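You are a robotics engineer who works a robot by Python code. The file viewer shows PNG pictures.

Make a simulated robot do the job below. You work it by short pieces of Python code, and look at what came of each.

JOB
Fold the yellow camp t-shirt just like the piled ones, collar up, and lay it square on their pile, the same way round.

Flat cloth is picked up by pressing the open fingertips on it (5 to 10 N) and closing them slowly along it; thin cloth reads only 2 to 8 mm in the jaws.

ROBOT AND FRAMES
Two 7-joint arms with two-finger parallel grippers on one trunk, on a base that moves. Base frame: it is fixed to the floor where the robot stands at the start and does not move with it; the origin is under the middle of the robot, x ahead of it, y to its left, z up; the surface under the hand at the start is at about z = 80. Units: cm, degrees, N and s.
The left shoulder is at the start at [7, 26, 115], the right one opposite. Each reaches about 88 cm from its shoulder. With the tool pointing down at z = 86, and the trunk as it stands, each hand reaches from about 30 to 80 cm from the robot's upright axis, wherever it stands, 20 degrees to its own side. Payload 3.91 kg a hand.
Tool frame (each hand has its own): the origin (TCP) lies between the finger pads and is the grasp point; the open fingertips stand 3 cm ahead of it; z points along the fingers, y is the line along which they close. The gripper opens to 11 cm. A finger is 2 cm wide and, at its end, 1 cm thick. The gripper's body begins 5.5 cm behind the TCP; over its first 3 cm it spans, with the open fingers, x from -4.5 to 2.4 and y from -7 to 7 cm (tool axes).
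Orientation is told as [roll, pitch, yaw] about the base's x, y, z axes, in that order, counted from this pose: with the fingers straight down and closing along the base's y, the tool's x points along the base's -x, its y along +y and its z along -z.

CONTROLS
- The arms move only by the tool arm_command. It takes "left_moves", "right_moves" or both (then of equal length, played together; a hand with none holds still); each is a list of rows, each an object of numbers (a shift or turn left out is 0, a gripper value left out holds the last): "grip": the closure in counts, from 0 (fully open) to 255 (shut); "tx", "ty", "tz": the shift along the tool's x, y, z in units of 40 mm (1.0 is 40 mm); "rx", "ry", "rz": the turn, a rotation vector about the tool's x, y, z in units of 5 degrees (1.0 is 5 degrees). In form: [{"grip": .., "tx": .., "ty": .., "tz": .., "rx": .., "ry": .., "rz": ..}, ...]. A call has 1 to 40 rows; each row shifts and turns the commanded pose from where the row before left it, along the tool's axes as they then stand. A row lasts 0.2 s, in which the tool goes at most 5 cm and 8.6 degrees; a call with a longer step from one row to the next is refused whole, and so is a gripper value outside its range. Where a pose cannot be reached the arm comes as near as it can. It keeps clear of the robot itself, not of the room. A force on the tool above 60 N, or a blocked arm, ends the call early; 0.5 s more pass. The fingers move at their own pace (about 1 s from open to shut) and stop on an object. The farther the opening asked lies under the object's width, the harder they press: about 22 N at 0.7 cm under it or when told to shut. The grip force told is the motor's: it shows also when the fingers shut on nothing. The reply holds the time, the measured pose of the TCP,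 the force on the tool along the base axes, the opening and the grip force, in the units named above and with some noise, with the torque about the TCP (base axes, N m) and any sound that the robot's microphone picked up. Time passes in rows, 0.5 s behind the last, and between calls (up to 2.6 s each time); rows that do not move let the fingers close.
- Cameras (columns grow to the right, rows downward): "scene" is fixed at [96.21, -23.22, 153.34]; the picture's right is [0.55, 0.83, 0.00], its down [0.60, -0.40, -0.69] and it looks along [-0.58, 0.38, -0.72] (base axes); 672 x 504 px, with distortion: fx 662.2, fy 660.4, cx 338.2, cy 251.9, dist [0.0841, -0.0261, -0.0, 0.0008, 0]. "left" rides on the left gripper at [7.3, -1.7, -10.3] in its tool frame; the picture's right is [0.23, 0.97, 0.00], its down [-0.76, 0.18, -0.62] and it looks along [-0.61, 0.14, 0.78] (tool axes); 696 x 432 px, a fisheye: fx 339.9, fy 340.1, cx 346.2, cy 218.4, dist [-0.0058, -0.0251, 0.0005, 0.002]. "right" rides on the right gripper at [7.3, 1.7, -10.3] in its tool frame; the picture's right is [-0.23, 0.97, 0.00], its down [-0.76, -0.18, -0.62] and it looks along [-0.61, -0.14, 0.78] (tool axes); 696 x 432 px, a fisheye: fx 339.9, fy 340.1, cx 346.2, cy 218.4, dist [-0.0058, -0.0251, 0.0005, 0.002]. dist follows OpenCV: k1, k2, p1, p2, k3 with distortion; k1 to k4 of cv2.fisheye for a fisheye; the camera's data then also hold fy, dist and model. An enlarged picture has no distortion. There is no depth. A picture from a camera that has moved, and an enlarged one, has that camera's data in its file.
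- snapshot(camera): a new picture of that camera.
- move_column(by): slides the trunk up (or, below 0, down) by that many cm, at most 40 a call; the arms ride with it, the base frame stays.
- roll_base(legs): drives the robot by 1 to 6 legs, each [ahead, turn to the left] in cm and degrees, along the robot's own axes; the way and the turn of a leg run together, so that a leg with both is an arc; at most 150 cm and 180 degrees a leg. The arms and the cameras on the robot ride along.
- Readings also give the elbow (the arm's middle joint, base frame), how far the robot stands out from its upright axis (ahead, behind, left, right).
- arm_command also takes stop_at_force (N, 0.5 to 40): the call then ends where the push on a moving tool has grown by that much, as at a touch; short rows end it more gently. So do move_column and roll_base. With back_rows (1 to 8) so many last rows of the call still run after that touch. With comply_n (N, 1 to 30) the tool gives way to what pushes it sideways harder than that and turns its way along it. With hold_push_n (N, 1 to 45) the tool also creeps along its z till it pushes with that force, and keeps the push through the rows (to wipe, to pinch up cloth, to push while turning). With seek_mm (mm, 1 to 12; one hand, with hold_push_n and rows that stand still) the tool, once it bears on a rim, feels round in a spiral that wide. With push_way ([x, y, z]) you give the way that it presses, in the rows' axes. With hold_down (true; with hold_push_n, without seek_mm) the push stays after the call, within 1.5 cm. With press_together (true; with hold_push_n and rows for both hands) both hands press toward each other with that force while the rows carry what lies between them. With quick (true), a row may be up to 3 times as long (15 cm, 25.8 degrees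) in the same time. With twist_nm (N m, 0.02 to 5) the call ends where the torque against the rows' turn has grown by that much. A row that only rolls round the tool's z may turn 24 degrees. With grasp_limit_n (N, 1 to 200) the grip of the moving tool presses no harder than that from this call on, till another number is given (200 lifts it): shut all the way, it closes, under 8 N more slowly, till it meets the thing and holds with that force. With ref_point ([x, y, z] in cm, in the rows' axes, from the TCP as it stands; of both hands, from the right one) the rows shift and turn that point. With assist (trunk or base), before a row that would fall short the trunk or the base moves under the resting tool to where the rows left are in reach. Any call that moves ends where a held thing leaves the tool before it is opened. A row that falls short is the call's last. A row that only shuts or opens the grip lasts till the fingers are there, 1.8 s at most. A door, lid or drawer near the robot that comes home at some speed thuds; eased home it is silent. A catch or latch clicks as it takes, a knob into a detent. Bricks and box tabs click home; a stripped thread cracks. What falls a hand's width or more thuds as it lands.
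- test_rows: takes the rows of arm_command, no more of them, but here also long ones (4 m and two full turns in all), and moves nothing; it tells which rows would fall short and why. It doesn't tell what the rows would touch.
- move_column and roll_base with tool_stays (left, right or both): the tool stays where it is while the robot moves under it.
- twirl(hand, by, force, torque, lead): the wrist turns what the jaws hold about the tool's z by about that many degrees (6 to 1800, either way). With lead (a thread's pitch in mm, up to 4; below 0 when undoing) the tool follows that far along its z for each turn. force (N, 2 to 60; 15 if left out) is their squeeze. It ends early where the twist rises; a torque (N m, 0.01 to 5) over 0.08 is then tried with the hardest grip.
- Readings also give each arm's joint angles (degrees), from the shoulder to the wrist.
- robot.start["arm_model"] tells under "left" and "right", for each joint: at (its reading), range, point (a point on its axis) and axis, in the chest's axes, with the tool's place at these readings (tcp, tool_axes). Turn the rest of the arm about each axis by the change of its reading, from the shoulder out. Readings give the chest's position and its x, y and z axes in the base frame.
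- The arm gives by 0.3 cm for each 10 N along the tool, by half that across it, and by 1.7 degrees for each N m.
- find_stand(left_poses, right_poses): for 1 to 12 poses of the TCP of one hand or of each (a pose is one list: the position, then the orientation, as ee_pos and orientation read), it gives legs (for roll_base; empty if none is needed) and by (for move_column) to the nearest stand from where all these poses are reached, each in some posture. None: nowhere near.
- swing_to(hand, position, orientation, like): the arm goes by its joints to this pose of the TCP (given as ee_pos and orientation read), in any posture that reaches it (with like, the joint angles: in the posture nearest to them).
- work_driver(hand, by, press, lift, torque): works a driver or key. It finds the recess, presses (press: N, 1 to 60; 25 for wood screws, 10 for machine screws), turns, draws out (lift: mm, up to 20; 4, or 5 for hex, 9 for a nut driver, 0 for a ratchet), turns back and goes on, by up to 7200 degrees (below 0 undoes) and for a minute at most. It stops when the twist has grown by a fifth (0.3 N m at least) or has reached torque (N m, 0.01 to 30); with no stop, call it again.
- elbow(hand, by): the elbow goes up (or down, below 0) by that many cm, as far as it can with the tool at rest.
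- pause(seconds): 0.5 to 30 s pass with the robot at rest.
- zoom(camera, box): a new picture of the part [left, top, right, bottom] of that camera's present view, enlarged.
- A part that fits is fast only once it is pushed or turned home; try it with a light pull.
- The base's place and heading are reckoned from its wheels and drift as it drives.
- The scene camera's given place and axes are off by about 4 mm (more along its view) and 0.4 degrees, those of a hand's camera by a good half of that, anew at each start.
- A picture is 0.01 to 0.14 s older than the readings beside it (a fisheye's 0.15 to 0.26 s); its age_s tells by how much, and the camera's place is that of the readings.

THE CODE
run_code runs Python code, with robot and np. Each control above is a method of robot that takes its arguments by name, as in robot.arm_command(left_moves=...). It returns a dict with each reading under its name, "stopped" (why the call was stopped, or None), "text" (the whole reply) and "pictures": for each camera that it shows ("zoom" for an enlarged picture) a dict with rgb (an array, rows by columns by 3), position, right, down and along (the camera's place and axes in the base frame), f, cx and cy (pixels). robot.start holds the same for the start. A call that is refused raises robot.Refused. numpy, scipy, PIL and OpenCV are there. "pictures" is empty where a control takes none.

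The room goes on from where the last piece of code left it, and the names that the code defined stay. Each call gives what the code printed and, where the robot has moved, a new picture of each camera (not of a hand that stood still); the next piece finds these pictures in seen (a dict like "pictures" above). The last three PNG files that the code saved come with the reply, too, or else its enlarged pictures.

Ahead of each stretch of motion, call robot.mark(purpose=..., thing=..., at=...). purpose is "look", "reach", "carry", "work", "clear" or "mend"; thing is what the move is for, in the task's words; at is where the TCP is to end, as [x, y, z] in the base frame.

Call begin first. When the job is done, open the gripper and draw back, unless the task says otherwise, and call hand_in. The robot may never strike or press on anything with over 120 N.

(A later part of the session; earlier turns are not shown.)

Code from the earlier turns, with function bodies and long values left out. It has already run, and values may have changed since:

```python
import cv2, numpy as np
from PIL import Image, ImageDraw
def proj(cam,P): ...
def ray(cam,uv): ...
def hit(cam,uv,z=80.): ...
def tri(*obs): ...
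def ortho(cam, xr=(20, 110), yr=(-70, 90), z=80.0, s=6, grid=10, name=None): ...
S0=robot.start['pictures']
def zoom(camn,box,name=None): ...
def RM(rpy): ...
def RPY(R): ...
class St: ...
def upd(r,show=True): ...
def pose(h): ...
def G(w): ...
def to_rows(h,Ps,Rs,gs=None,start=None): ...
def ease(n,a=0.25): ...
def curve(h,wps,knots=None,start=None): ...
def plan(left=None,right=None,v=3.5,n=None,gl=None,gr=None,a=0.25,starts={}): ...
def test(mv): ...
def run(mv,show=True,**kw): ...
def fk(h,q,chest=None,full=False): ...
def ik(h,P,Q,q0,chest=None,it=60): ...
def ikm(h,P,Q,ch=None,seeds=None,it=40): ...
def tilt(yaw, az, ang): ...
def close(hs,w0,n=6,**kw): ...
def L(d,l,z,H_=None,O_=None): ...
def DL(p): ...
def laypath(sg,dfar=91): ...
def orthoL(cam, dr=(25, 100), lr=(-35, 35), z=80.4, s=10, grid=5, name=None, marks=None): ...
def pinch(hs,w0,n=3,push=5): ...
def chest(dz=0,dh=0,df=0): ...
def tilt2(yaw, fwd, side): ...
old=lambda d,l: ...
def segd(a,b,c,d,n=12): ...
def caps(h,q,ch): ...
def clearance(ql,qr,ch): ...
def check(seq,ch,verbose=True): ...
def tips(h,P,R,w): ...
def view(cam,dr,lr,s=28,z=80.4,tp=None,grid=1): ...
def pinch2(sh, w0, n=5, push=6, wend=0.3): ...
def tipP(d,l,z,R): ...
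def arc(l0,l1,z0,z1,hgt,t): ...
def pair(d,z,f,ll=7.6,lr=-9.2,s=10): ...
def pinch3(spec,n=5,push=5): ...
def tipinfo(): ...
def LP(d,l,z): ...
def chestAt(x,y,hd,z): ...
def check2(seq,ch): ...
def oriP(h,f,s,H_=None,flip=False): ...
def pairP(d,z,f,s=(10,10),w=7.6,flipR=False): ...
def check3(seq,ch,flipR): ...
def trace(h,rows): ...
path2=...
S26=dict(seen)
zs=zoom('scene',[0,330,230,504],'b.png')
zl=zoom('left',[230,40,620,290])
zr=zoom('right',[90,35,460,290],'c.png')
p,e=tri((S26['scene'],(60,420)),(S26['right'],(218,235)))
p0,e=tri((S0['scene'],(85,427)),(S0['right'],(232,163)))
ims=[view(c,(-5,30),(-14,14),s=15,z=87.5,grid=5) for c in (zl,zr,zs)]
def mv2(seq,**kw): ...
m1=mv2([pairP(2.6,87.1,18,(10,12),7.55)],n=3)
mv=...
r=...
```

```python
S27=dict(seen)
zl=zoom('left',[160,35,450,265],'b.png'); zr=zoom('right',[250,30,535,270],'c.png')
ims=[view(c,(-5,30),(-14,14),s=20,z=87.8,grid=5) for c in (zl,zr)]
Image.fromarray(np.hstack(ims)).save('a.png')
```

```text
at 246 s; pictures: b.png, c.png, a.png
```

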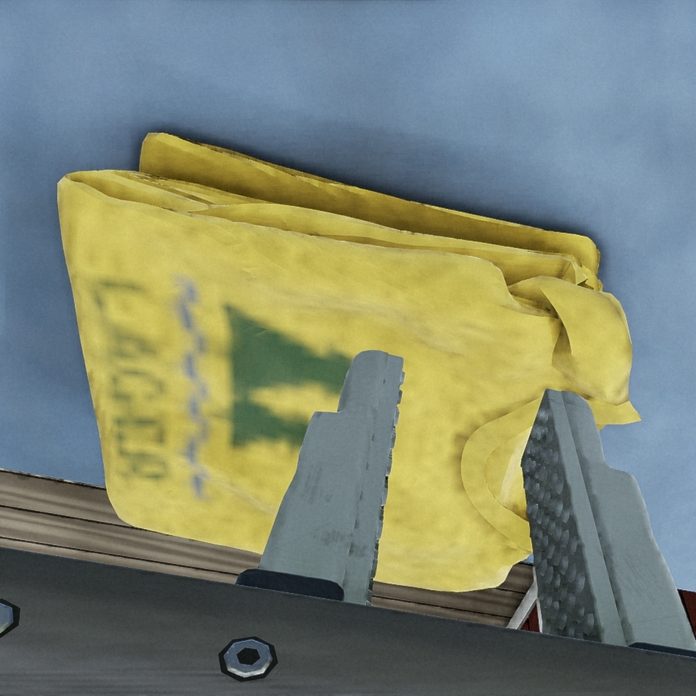

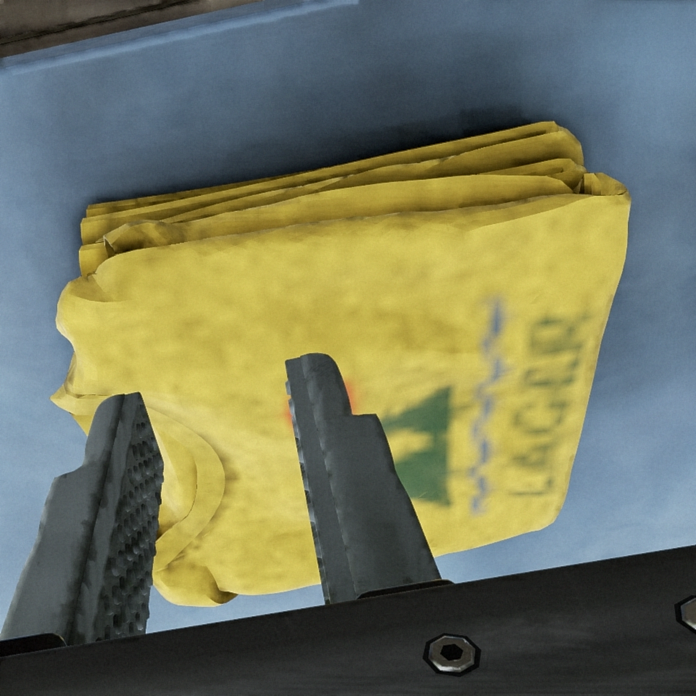

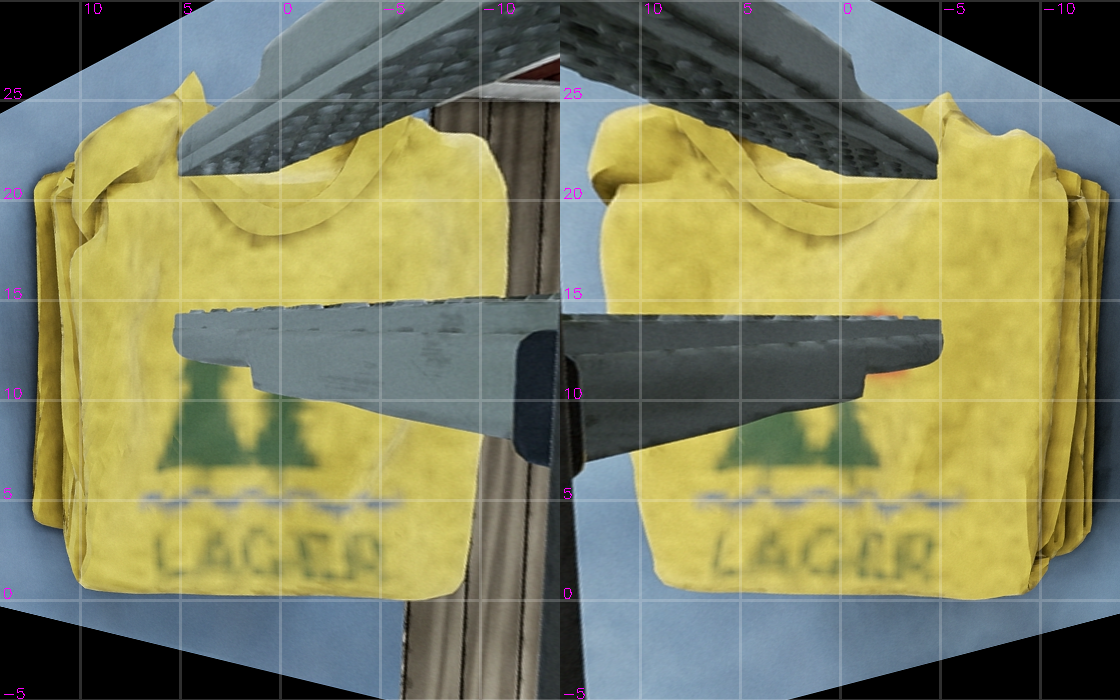

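```python
def T(n,*obs):
    p,e=tri(*obs); print('%-22s'%n,DL(p),round(p[2],2),e)
zs=zoom('scene',[60,325,235,504],'a.png')
T('tree base left',(zl,(224,305)),(zr,(450,506)))
T('tree base right',(zl,(232,450)),(zr,(451,386)))
T('collar front',(zl,(461,462)),(zr,(224,480)))
T('wave left',(zl,(178,283)),(zr,(476,508)))
T('wave right',(zl,(199,492)),(zr,(497,303)))
T('fold corner L',(zl,(60,181)),(zr,(556,520)))
T('fold corner R',(zl,(120,521)),(zr,(630,200)))
T('band corner',(zl,(510,290)),(zr,(236,597)))
zl2=zoom('left',[350,75,450,185],'b.png'); zr2=zoom('right',[300,205,385,270],'c.png')
```

```text
tree base left         [6.51 6.16] 87.87 [0.02, 0.02]
tree base right        [ 6.68 -2.01] 87.88 [0.01, 0.01]
collar front           [18.12  0.63] 88.92 [0.01, 0.01]
wave left              [4.88 6.75] 87.82 [0.21, 0.21]
wave right             [ 4.82 -5.73] 87.64 [0.01, 0.01]
fold corner L          [0.35 9.51] 87.05 [0.04, 0.04]
fold corner R          [ 0.31 -9.04] 87.7 [0.04, 0.04]
band corner            [18.7  10.01] 89.14 [0.8, 0.8]
at 246 s; pictures: a.png, b.png, c.png
```

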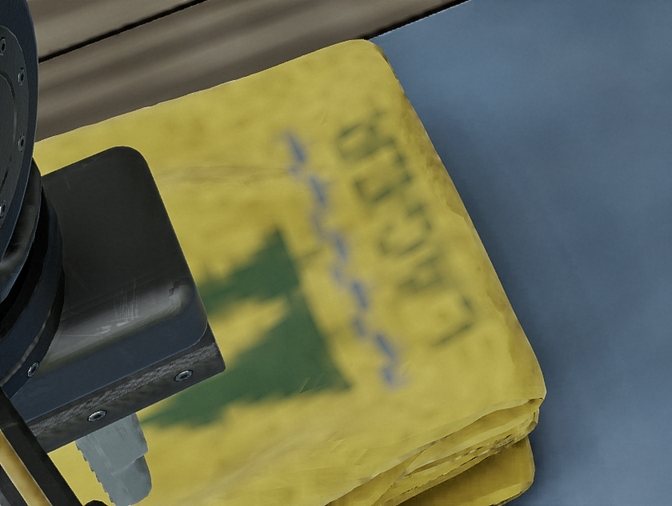

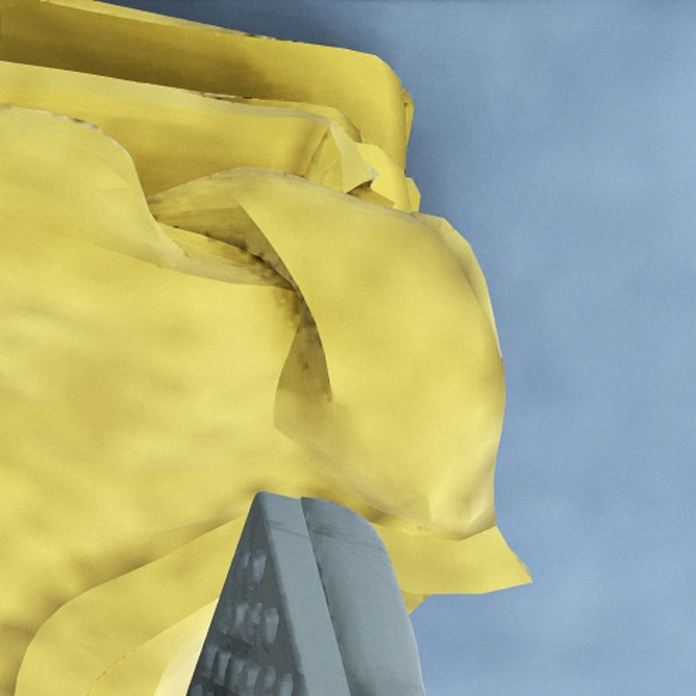

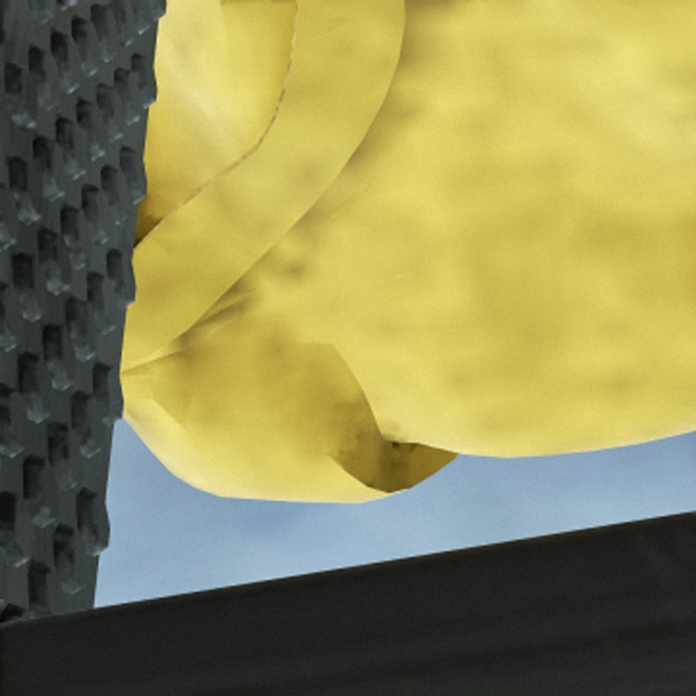

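```python
def PL(d,l,z,f=0,s=12):
    R=oriP('left',f,s); return (LP(d,l,z)-3*R[:,2],R)
m1=plan(left=[PL(16.6,9.5,95),PL(16.8,8.2,89.6)],v=3,gl=255)
p_,R_=PL(16.8,8.2,89.6)
m2=plan(left=[PL(16.8,8.2,86.3)],n=5,starts={'left':(p_,R_)})
m3=plan(left=[PL(21,8.2,86.3)],n=8,starts={'left':PL(16.8,8.2,86.3)})
r=robot.test_rows(left_moves=m1['left_moves']+m2['left_moves']+m3['left_moves']); print(r['text'])
if 'every row' in r['text']:
    robot.mark(purpose='reach',thing='rolled shoulder corner of the folded t-shirt',at=PL(16.8,8.2,86.5)[0].tolist())
    r=run(m1); tipinfo()
```

```text
every row is in reach
t 247.6 stopped: None
  left [ 60.29 -32.57  92.57] [  0.1 -12.3 176.3] F [ 0.5 -0.3 -0.3] w 0.0 gf 16.8 q [  98    8 -124   64  -57   32   31]
  right [ 38.33 -29.34 104.94] [-2.9 -8.1 -3.4] F [0.2 0.1 0.1] w 3.04 gf 0.1 q [ 113   14 -106  109  -67   10  127]
left tip [16.8   8.14] [ 59.65 -32.53  89.64]
right tip [ 15.1  -12.92] [ 38.74 -29.52 101.97]
at 248 s; pictures: scene, left
```

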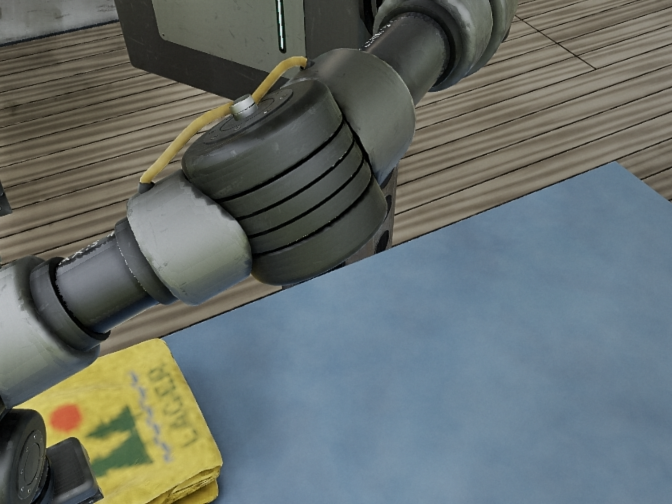

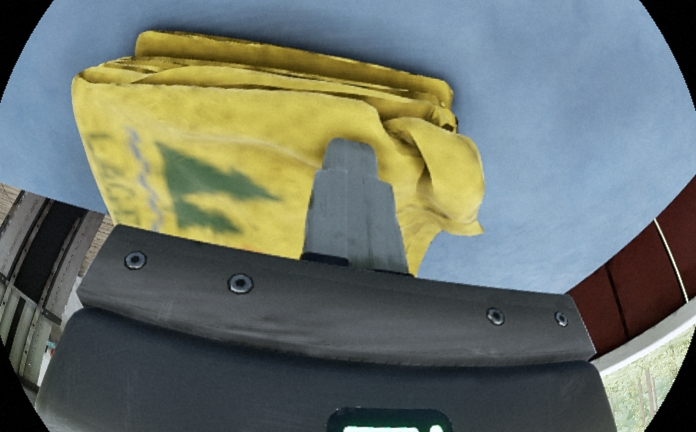

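```python
S28=dict(seen)
zl3=zoom('left',[340,80,510,250],'a.png')
zr3=zoom('right',[290,190,400,275],'b.png')
T('band corner',(S28['left'],(384,123)),(zl2,(150,200)))
T('band edge',(S28['left'],(434,195)),(zl2,(333,398)))
T('neck B',(S28['left'],(483,233)),(zl2,(532,580)))
```

```text
band corner            [18.13  9.59] 87.8 [0.07, 0.07]
band edge              [20.58  8.98] 91.23 [0.07, 0.07]
neck B                 [25.32  5.75] 89.92 [0.07, 0.07]
at 248 s; pictures: a.png, b.png
```

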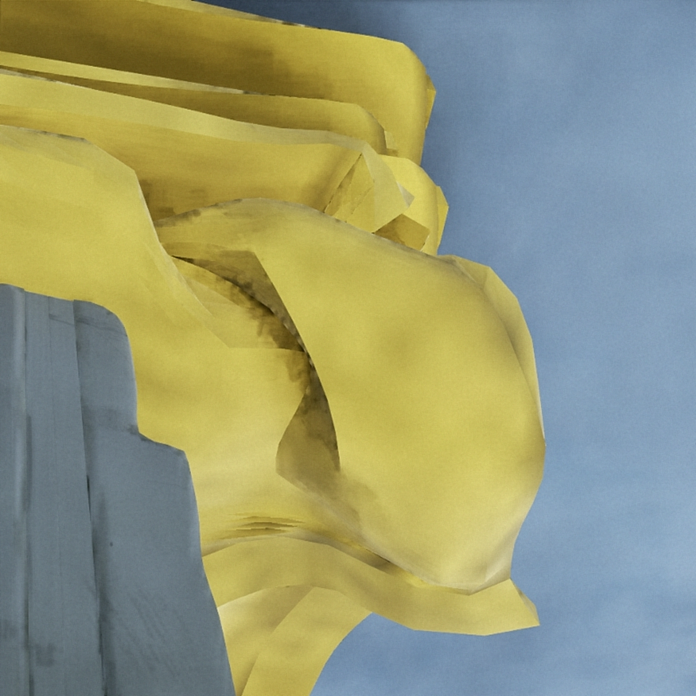

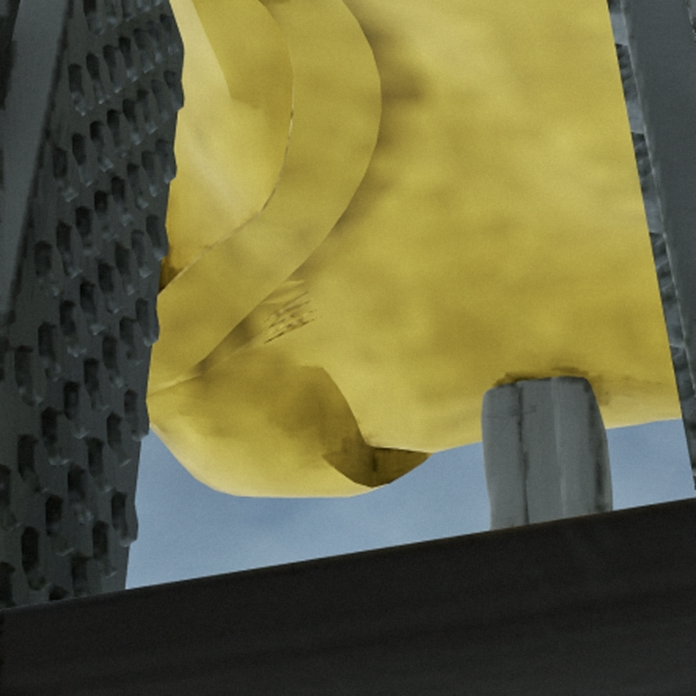

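```python
robot.mark(purpose='work',thing='shoulder corner of the folded t-shirt: smooth it flat',at=PL(21,8.2,86.3)[0].tolist())
r=run(plan(left=[PL(16.8,8.2,85.7)],n=10,a=0.1),stop_at_force=2.5); tipinfo()
```

```text
t 249.8 stopped: stopped in row 8 (left hand): the force on the tool changed by as much as was asked; the commanded pose now lies on the row's line, as far along as the tool got
  left [ 60.35 -32.64  90.3 ] [  0.1 -12.3 176.3] F [0.3 0.1 1.7] w 0.0 gf 17.1 q [  96    7 -124   62  -56   31   30]
  right [ 38.32 -29.34 104.93] [-2.9 -8.1 -3.4] F [-0.1 -0.1  0.2] w 3.04 gf 0.0 q [ 113   14 -106  109  -67   10  127]
left tip [16.87  8.2 ] [ 59.71 -32.6   87.37]
right tip [ 15.1  -12.93] [ 38.73 -29.52 101.96]
at 250 s; pictures: scene, left
```

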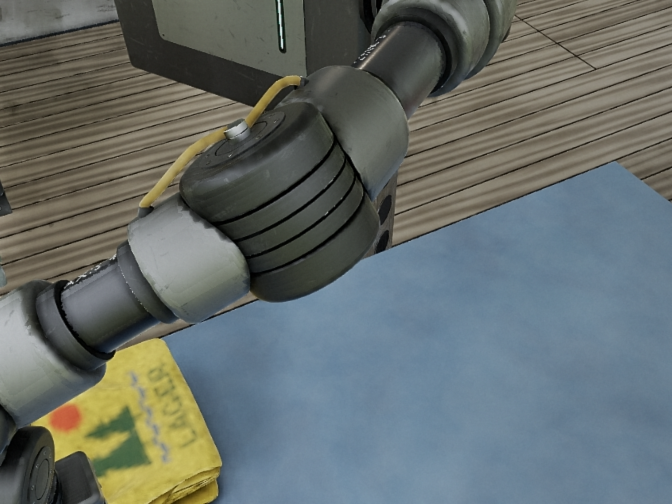

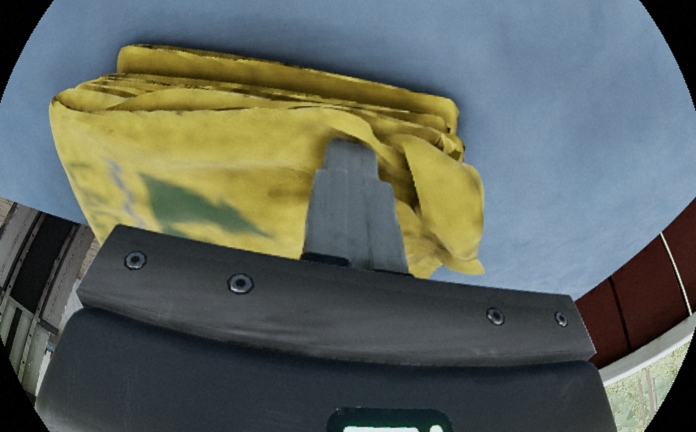

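```python
p0_,R_=PL(16.87,8.2,87.25,f=2.5,s=12.2)
n=9; Ps=[p0_]+[p0_+R_[:,1]*4.0*(i+1)/n for i in range(n)]; gs=[255]+[G(8.0*(i+1)/n) for i in range(n)]
rows=to_rows('left',Ps,[R_]*(n+1),gs)
r=robot.test_rows(left_moves=rows); print(r['text'],DL(Ps[-1]),Ps[-1])
if 'every row' in r['text']: r=run({'left_moves':rows},stop_at_force=14); tipinfo()
zl3=zoom('left',[230,60,560,290],'a.png')
zr3=zoom('right',[240,170,420,285],'b.png')
```

```text
every row is in reach [20.74  8.87] [ 60.13 -36.51  90.35]
t 252.7 stopped: None
  left [ 60.12 -36.38  90.35] [  2.  -11.9 176.3] F [0.6 1.4 1.7] w 7.97 gf 0.8 q [  94    1 -128   48  -55   37   27]
  right [ 38.3  -29.33 104.95] [-2.9 -8.1 -3.4] F [ 0.1 -0.4  0.1] w 3.04 gf 0.1 q [ 113   14 -106  109  -67   10  127]
left tip [20.71  8.23] [ 59.5  -36.44  87.42]
right tip [ 15.09 -12.95] [ 38.71 -29.51 101.98]
at 253 s; pictures: scene, left, a.png, b.png
```

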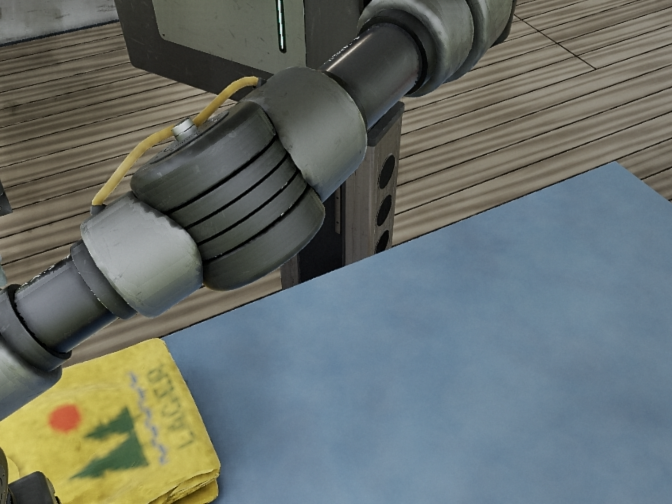

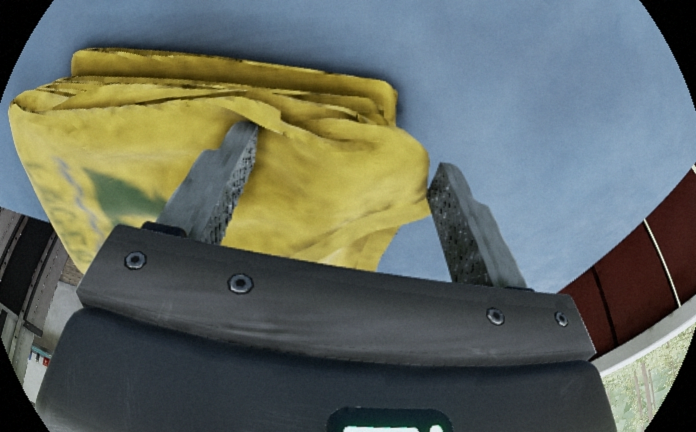

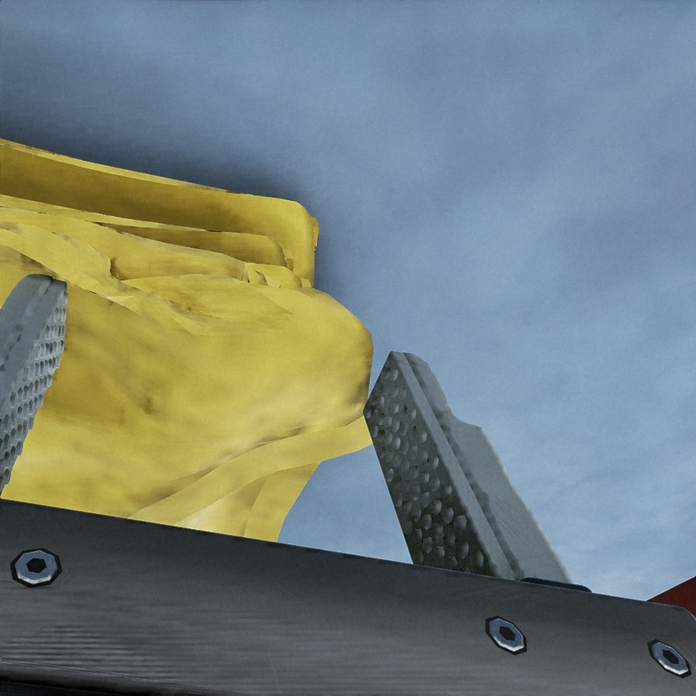

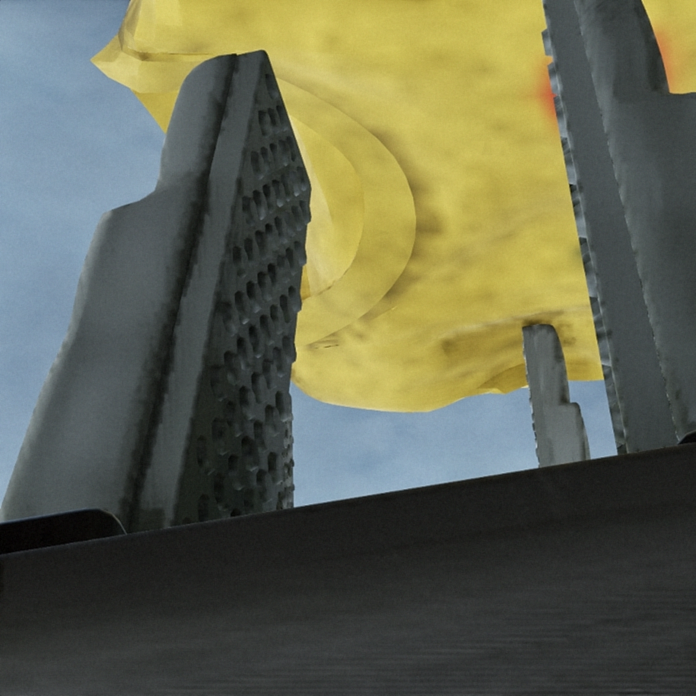

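```python
robot.mark(purpose='clear',thing='pile of t-shirts',at=PL(13,14,104)[0].tolist())
p_,R_=pose('left')
Rr=oriP('right',3,8)
mv=plan(left=[(p_+[0,0,4.5],R_),PL(18,11,98,3,10),PL(11.5,14,104,3,8)],right=[(LP(14,-13,102.5)-3*Rr[:,2],Rr),(LP(13,-13,103.2)-3*Rr[:,2],Rr),(LP(11.5,-13,104)-3*Rr[:,2],Rr)],v=3,gl=(0,0.3),gr=0)
r=robot.test_rows(**mv); print(r['text'])
if 'every row' in r['text']: r=run(mv)
```

```text
every row is in reach
t 255.5 stopped: None
  left [ 66.23 -27.35 106.83] [  3.5  -8.1 176.7] F [ 0.3 -0.3 -0.8] w 11.01 gf 0.1 q [ 115   21 -120   82  -65   31   32]
  right [ 38.53 -25.7  106.93] [-2.9 -8.1 -3.4] F [ 0.  -0.3 -0.2] w 11.01 gf 0.0 q [ 115   12 -103  114  -69   12  134]
at 256 s; pictures: scene, right, left
```

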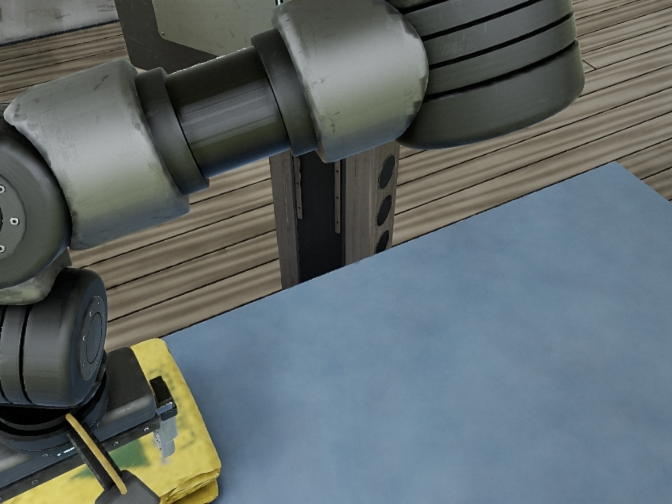

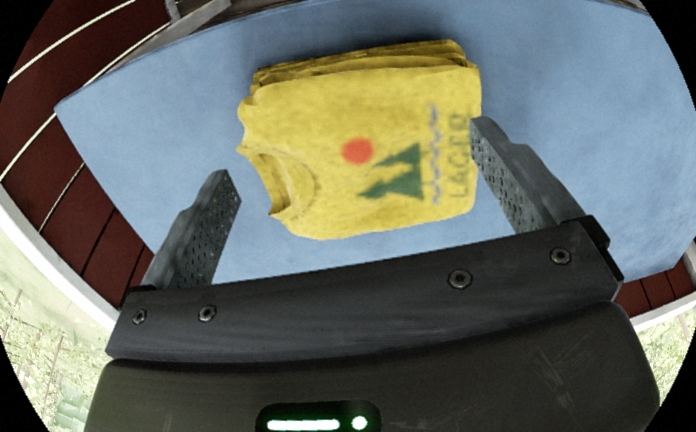

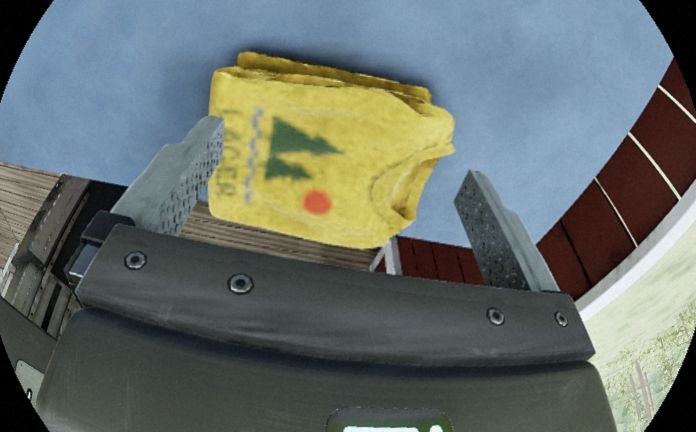

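```python
S29=dict(seen)
zl=zoom('left',[200,35,510,275],'b.png'); zr=zoom('right',[190,30,500,270],'c.png')
ref=np.array([(1,9.5),(0,6),(0,-6),(1,-9.5),(22.3,-10),(22.9,-6.7),(24.2,-5.3),(22.8,0),(24.2,5.3),(22.9,6.7),(22.2,9.9)])
tp=[np.array([LP(d,l,85.1) for d,l in ref])]
ims=[view(c,(-5,30),(-14,14),s=20,z=87.9,grid=5,tp=tp) for c in (zl,zr)]
Image.fromarray(np.hstack(ims)).save('a.png')
```

```text
at 256 s; pictures: b.png, c.png, a.png
```

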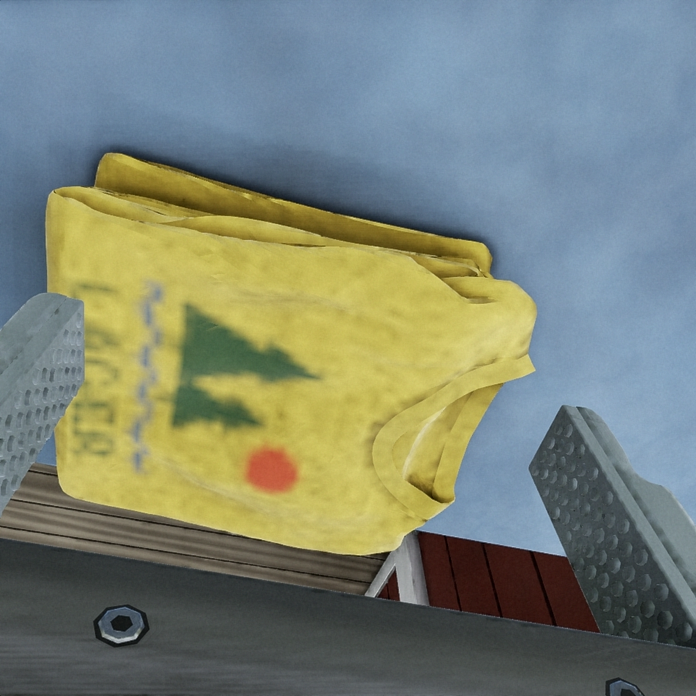

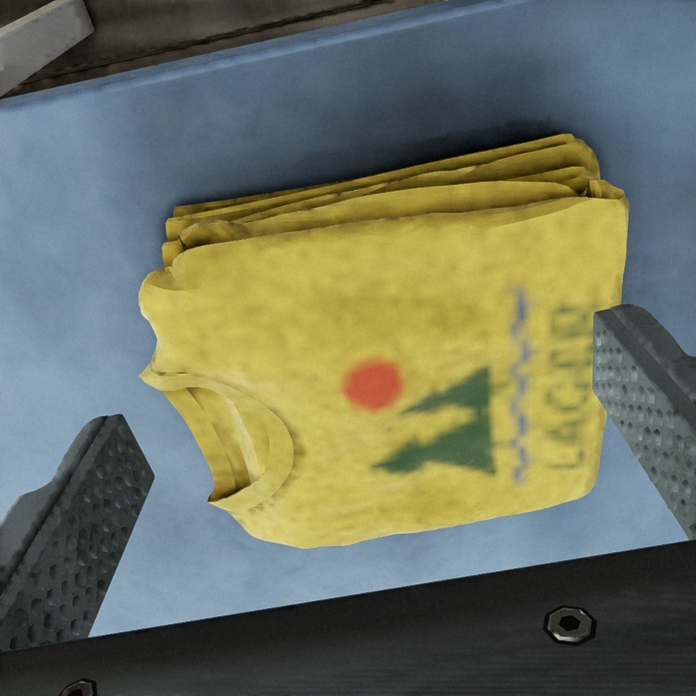

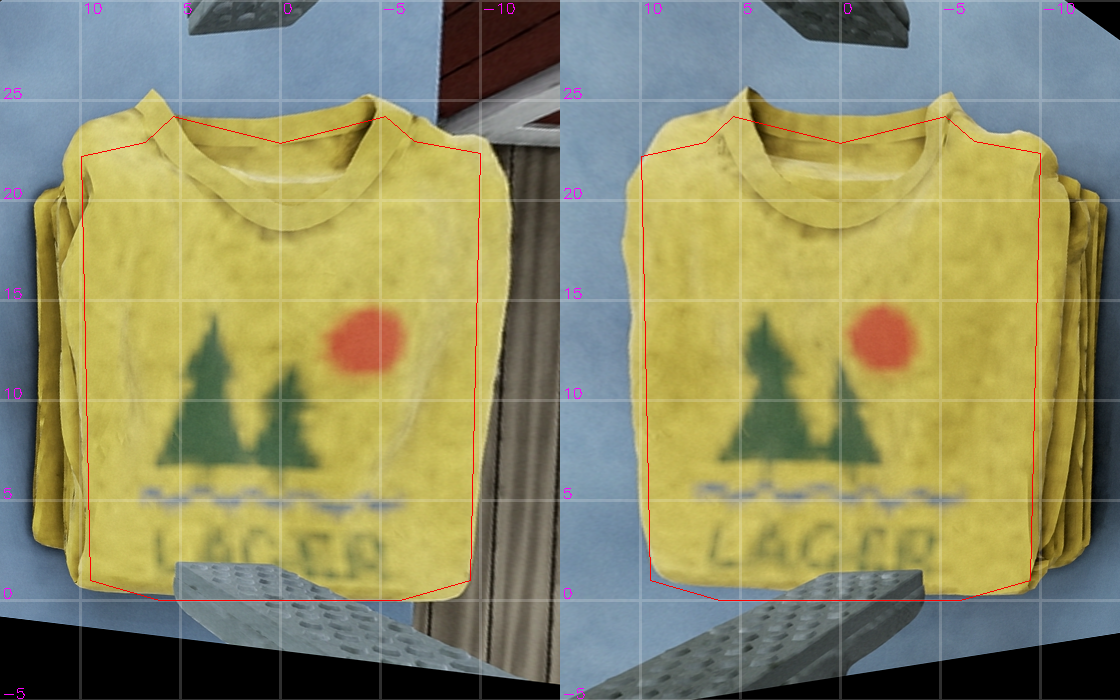

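Request:
hand_in()

```text
Handed in.
```

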